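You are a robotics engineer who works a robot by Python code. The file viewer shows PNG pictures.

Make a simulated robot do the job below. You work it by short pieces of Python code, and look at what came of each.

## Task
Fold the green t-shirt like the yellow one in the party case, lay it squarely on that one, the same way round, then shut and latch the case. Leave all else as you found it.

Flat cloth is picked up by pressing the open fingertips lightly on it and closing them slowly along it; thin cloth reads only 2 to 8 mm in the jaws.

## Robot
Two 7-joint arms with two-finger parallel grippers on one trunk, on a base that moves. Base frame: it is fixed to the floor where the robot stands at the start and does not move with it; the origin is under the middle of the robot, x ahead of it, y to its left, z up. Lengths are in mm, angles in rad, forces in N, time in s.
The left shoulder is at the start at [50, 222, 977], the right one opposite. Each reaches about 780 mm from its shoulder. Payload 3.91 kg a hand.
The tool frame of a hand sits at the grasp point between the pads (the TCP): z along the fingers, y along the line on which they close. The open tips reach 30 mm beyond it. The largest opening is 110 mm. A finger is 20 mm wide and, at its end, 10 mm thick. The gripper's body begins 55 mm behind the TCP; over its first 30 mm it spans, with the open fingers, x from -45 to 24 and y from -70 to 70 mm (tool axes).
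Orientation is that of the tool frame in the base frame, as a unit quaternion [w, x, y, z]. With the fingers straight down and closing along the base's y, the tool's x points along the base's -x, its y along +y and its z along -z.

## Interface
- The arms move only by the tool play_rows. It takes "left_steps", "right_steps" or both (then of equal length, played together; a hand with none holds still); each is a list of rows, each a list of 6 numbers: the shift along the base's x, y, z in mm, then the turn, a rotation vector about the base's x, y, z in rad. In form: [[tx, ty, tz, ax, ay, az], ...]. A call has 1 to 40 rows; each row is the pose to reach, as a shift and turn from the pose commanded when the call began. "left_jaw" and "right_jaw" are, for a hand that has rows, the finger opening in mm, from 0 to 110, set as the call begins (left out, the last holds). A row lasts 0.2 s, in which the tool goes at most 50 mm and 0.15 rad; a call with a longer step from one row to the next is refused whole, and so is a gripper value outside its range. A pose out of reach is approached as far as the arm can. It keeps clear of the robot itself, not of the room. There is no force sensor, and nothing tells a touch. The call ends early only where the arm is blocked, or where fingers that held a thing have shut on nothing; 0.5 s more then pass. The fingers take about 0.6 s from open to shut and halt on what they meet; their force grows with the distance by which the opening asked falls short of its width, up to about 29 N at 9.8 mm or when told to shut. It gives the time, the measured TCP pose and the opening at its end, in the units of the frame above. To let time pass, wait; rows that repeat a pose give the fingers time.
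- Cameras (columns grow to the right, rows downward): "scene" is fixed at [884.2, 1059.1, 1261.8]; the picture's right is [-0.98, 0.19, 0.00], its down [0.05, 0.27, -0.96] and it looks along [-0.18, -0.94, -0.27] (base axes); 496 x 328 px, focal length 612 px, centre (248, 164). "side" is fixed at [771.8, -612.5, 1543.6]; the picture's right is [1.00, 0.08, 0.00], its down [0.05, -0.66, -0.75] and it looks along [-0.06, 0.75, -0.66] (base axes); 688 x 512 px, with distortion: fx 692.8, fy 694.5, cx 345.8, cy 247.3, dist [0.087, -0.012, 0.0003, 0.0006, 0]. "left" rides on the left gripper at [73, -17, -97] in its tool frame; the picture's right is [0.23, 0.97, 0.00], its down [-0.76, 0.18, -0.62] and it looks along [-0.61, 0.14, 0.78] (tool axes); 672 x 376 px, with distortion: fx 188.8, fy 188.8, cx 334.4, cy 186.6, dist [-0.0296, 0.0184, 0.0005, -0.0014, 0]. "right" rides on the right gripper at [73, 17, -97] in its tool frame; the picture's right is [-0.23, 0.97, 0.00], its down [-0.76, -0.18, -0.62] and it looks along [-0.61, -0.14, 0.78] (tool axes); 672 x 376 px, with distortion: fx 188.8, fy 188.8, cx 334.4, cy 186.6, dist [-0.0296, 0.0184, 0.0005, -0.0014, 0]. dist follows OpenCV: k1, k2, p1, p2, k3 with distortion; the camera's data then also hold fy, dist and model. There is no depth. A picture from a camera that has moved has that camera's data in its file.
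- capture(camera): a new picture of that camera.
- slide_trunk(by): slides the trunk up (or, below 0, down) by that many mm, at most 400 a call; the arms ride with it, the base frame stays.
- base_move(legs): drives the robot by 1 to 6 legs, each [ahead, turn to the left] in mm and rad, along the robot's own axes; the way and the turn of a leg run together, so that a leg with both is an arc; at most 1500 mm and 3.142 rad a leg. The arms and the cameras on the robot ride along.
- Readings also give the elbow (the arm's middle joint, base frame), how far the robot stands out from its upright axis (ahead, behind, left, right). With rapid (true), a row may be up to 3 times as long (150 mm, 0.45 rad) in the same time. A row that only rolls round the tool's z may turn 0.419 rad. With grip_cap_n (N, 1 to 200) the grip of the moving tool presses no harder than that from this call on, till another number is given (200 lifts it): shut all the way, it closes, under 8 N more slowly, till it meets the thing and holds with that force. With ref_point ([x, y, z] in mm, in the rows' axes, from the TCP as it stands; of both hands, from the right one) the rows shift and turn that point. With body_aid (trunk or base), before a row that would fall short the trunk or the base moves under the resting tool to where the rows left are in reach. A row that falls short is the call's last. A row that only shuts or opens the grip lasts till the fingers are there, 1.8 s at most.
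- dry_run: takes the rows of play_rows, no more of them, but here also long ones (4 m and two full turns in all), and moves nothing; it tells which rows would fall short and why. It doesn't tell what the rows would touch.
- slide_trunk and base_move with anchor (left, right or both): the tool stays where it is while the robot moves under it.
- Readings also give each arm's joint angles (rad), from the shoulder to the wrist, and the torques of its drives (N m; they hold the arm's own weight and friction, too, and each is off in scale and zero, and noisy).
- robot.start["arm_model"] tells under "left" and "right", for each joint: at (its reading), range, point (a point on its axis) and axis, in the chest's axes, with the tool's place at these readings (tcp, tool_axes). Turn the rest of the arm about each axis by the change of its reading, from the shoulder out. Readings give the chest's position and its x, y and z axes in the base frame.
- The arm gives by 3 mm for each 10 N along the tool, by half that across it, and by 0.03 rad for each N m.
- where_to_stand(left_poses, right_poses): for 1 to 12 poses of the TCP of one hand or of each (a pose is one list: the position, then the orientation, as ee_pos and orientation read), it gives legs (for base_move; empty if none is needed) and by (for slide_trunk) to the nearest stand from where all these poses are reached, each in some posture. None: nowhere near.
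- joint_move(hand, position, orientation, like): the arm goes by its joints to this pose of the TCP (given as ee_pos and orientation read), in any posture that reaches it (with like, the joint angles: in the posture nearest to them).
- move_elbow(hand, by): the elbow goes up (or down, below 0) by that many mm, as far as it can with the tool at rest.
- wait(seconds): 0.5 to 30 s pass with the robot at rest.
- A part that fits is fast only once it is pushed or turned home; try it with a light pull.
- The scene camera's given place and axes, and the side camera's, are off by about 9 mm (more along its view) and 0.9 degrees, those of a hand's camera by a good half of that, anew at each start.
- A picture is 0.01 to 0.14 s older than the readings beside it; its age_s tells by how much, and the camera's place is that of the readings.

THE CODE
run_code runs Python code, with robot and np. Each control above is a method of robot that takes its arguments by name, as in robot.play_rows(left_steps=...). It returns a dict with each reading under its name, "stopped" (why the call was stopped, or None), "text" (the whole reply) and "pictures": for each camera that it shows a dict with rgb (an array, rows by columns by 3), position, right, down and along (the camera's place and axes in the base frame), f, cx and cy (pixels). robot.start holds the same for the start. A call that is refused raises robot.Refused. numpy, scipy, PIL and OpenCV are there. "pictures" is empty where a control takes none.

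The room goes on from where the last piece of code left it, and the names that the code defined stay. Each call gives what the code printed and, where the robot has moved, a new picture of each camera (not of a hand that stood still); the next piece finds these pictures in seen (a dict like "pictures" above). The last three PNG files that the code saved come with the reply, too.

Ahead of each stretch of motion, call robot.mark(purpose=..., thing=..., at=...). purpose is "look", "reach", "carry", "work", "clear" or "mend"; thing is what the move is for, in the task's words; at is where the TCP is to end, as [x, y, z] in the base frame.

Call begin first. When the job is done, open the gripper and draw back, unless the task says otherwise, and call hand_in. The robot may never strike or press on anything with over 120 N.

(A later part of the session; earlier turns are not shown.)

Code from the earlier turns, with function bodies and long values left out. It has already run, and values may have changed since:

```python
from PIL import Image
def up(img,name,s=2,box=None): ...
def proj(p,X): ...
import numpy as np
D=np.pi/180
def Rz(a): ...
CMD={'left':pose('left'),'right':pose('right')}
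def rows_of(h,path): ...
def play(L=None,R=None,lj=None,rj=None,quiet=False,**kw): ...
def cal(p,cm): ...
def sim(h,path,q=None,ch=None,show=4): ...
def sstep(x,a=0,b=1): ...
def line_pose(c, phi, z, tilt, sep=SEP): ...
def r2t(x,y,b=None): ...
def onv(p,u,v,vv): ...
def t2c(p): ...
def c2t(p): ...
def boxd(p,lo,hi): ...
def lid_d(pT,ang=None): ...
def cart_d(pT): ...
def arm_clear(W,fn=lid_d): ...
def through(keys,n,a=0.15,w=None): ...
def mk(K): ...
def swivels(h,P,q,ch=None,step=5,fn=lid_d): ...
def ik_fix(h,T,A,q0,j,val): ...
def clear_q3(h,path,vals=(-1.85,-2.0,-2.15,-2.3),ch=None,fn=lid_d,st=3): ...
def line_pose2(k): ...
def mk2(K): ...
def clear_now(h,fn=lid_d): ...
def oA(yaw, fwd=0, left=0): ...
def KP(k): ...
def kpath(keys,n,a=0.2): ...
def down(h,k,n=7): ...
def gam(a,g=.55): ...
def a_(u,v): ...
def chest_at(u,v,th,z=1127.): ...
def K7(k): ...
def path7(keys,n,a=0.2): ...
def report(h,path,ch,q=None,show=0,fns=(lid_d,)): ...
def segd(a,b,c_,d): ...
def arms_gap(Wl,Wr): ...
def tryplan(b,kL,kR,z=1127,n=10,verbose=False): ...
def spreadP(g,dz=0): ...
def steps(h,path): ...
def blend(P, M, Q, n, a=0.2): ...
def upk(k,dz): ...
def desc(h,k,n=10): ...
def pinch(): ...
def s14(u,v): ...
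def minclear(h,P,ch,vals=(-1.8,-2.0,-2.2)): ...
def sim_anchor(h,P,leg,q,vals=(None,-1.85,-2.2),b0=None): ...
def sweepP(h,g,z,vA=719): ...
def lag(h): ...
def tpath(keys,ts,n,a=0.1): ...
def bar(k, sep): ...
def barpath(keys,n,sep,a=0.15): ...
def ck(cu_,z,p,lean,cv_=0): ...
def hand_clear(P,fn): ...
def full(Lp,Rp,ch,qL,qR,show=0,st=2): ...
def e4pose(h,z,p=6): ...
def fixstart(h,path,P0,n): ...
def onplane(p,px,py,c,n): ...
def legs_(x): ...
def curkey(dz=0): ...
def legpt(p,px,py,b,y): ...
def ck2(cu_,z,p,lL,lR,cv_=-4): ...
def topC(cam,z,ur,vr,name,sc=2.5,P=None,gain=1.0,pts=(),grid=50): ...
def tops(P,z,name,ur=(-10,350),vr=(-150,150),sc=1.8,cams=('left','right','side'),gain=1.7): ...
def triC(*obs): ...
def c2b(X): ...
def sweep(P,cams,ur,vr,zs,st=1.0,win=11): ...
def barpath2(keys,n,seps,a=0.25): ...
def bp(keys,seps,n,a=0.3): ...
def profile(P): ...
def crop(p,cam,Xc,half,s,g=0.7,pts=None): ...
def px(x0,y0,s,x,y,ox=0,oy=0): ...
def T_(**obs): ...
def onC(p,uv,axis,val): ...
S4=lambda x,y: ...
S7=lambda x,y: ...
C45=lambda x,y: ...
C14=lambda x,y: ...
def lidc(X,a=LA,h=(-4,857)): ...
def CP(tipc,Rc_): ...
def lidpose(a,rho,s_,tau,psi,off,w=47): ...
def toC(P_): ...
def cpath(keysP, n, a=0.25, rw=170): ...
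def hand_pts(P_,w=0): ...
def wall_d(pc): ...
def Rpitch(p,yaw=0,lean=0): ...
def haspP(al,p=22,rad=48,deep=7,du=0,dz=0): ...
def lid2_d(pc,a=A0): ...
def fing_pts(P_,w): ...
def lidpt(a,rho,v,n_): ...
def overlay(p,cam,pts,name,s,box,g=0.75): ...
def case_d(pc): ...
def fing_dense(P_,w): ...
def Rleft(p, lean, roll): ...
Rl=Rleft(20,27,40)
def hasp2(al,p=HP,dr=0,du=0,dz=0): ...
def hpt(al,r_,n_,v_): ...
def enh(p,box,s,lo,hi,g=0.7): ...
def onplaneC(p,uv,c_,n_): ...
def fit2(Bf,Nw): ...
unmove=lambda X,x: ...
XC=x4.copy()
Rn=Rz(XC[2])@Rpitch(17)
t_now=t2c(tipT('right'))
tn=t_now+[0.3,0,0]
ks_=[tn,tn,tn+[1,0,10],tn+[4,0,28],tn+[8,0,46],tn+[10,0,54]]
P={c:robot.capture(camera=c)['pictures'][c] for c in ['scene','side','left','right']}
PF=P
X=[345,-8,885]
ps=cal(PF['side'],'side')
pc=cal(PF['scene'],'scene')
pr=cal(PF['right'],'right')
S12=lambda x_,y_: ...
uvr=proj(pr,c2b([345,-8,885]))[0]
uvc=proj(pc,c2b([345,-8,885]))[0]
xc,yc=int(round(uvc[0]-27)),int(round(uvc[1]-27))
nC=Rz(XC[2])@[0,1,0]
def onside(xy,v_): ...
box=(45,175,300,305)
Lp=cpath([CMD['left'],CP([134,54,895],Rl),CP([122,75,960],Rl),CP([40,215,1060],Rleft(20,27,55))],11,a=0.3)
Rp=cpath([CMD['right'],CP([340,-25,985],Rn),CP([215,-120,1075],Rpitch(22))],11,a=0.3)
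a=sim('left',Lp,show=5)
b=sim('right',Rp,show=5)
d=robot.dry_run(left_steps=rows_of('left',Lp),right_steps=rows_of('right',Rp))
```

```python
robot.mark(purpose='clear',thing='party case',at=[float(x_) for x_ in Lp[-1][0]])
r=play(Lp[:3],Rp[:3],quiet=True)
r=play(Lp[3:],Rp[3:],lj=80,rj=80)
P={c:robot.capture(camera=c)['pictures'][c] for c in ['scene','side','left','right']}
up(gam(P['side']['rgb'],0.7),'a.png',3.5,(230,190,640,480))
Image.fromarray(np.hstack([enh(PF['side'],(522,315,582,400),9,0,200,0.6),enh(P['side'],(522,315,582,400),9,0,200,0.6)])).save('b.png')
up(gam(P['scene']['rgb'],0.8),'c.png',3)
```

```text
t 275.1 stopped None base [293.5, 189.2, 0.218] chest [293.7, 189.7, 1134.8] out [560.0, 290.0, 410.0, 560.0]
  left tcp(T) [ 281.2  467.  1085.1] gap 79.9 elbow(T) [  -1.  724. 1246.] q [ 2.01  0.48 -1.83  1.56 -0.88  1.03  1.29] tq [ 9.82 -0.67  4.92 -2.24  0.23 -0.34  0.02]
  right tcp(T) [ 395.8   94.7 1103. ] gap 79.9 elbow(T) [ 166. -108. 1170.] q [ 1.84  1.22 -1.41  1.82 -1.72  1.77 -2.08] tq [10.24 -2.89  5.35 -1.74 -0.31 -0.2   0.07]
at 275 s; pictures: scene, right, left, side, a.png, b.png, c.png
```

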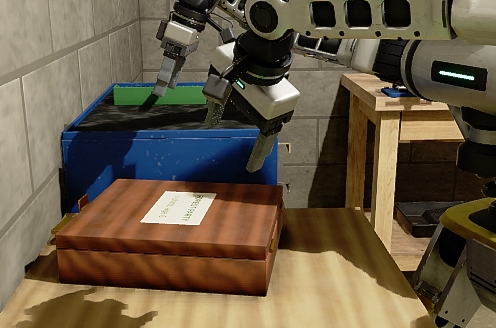

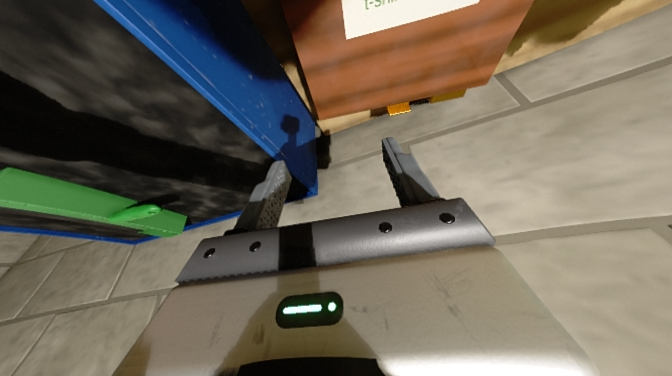

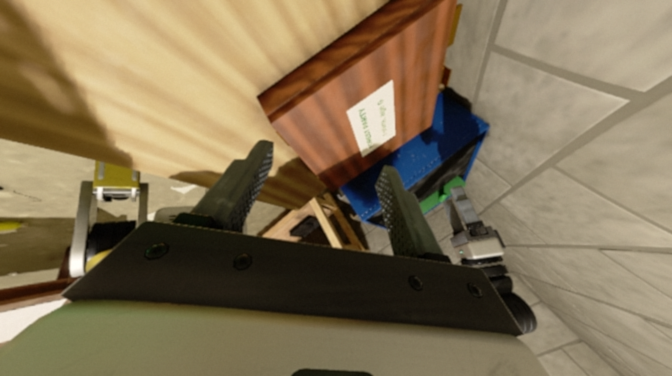

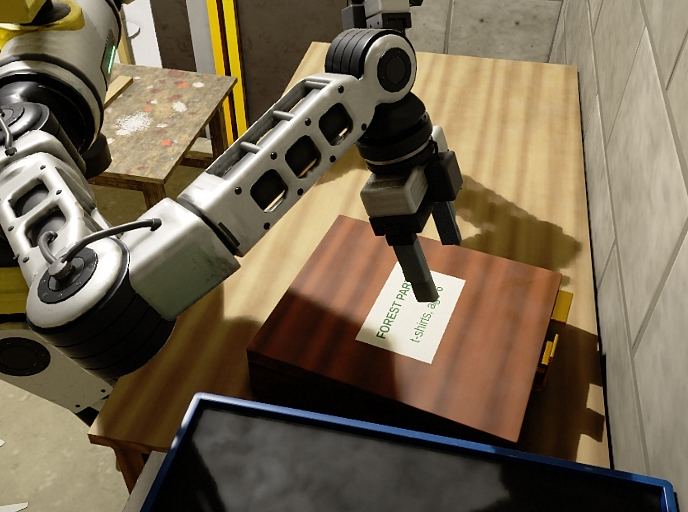

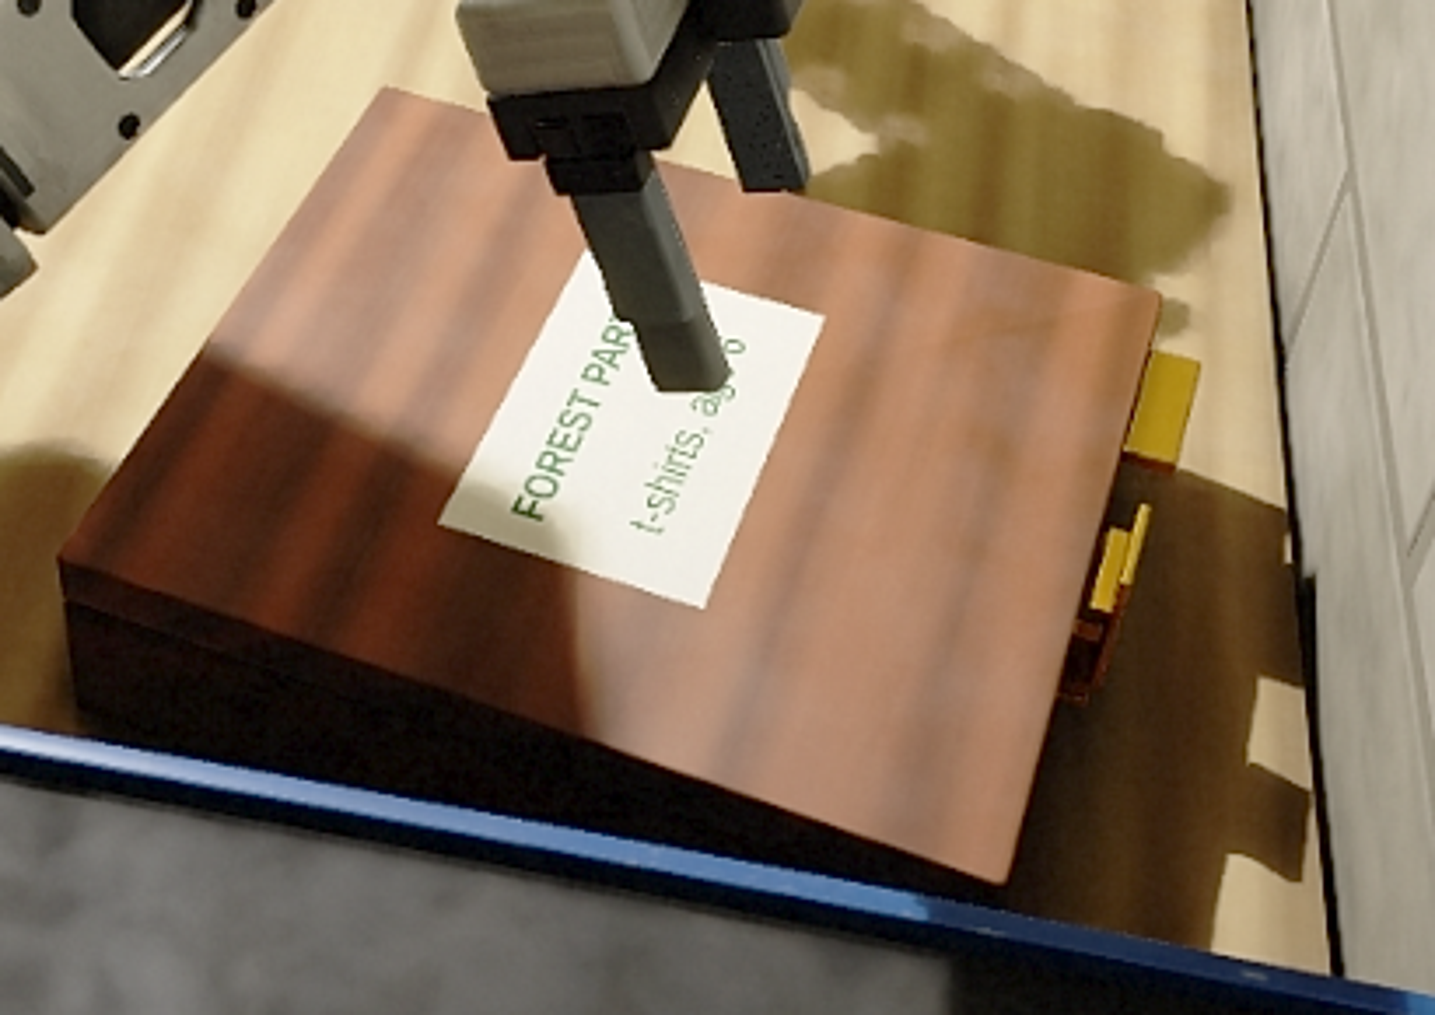

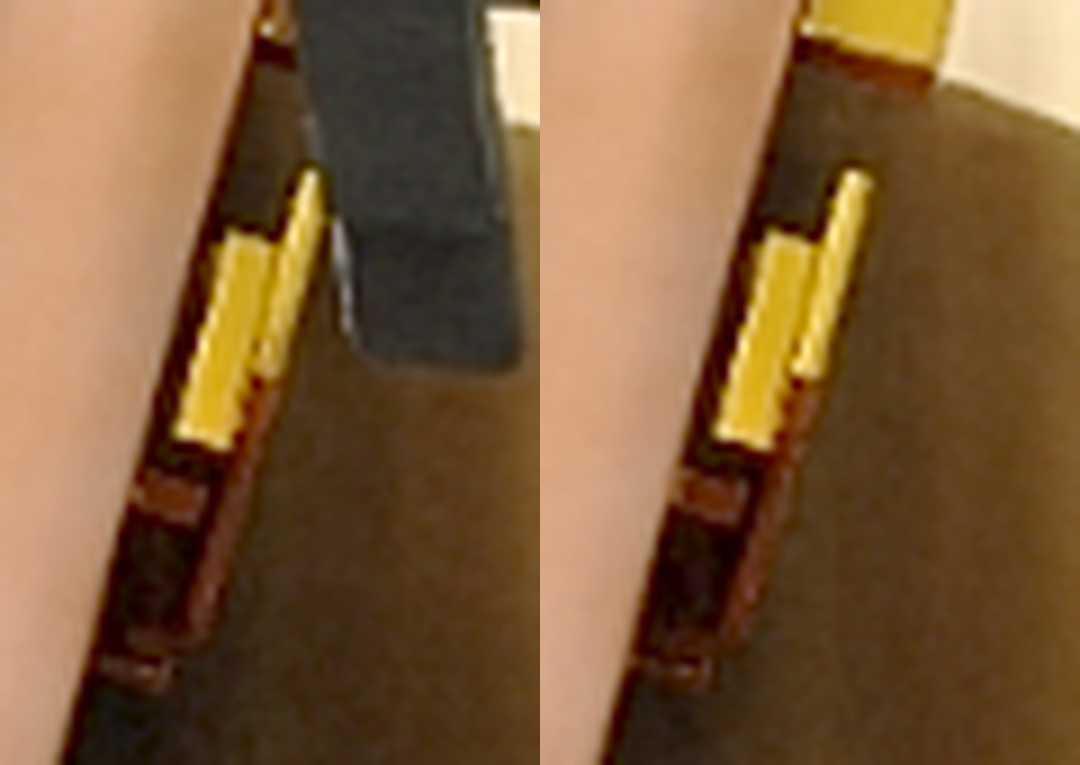

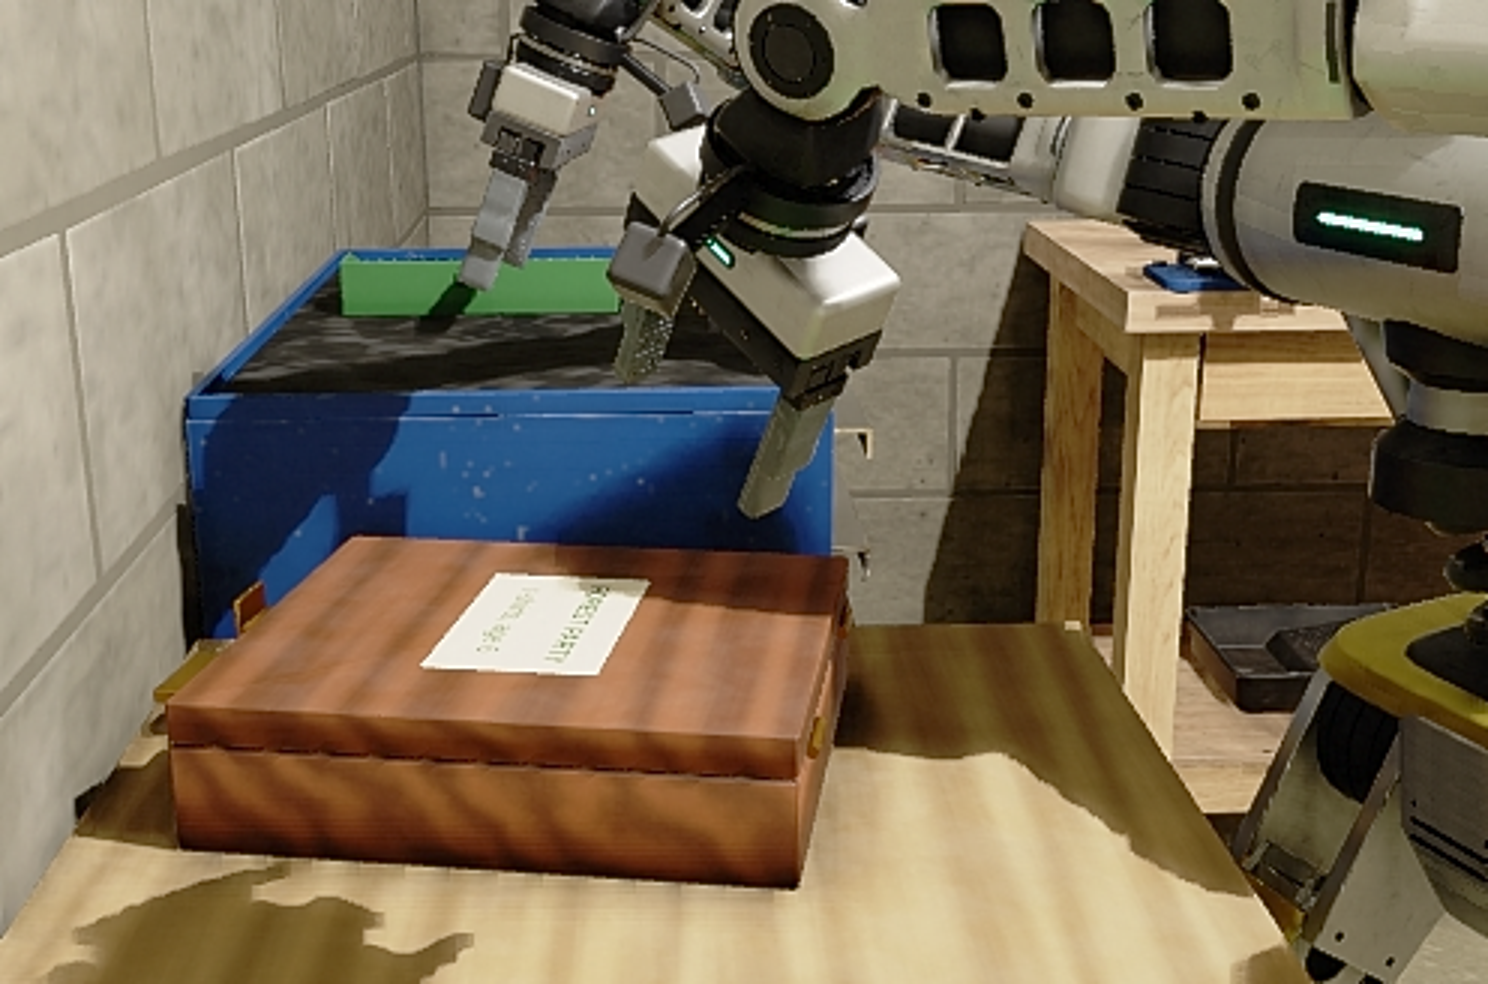

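Request:
hand_in()

```text
Handed in.
```

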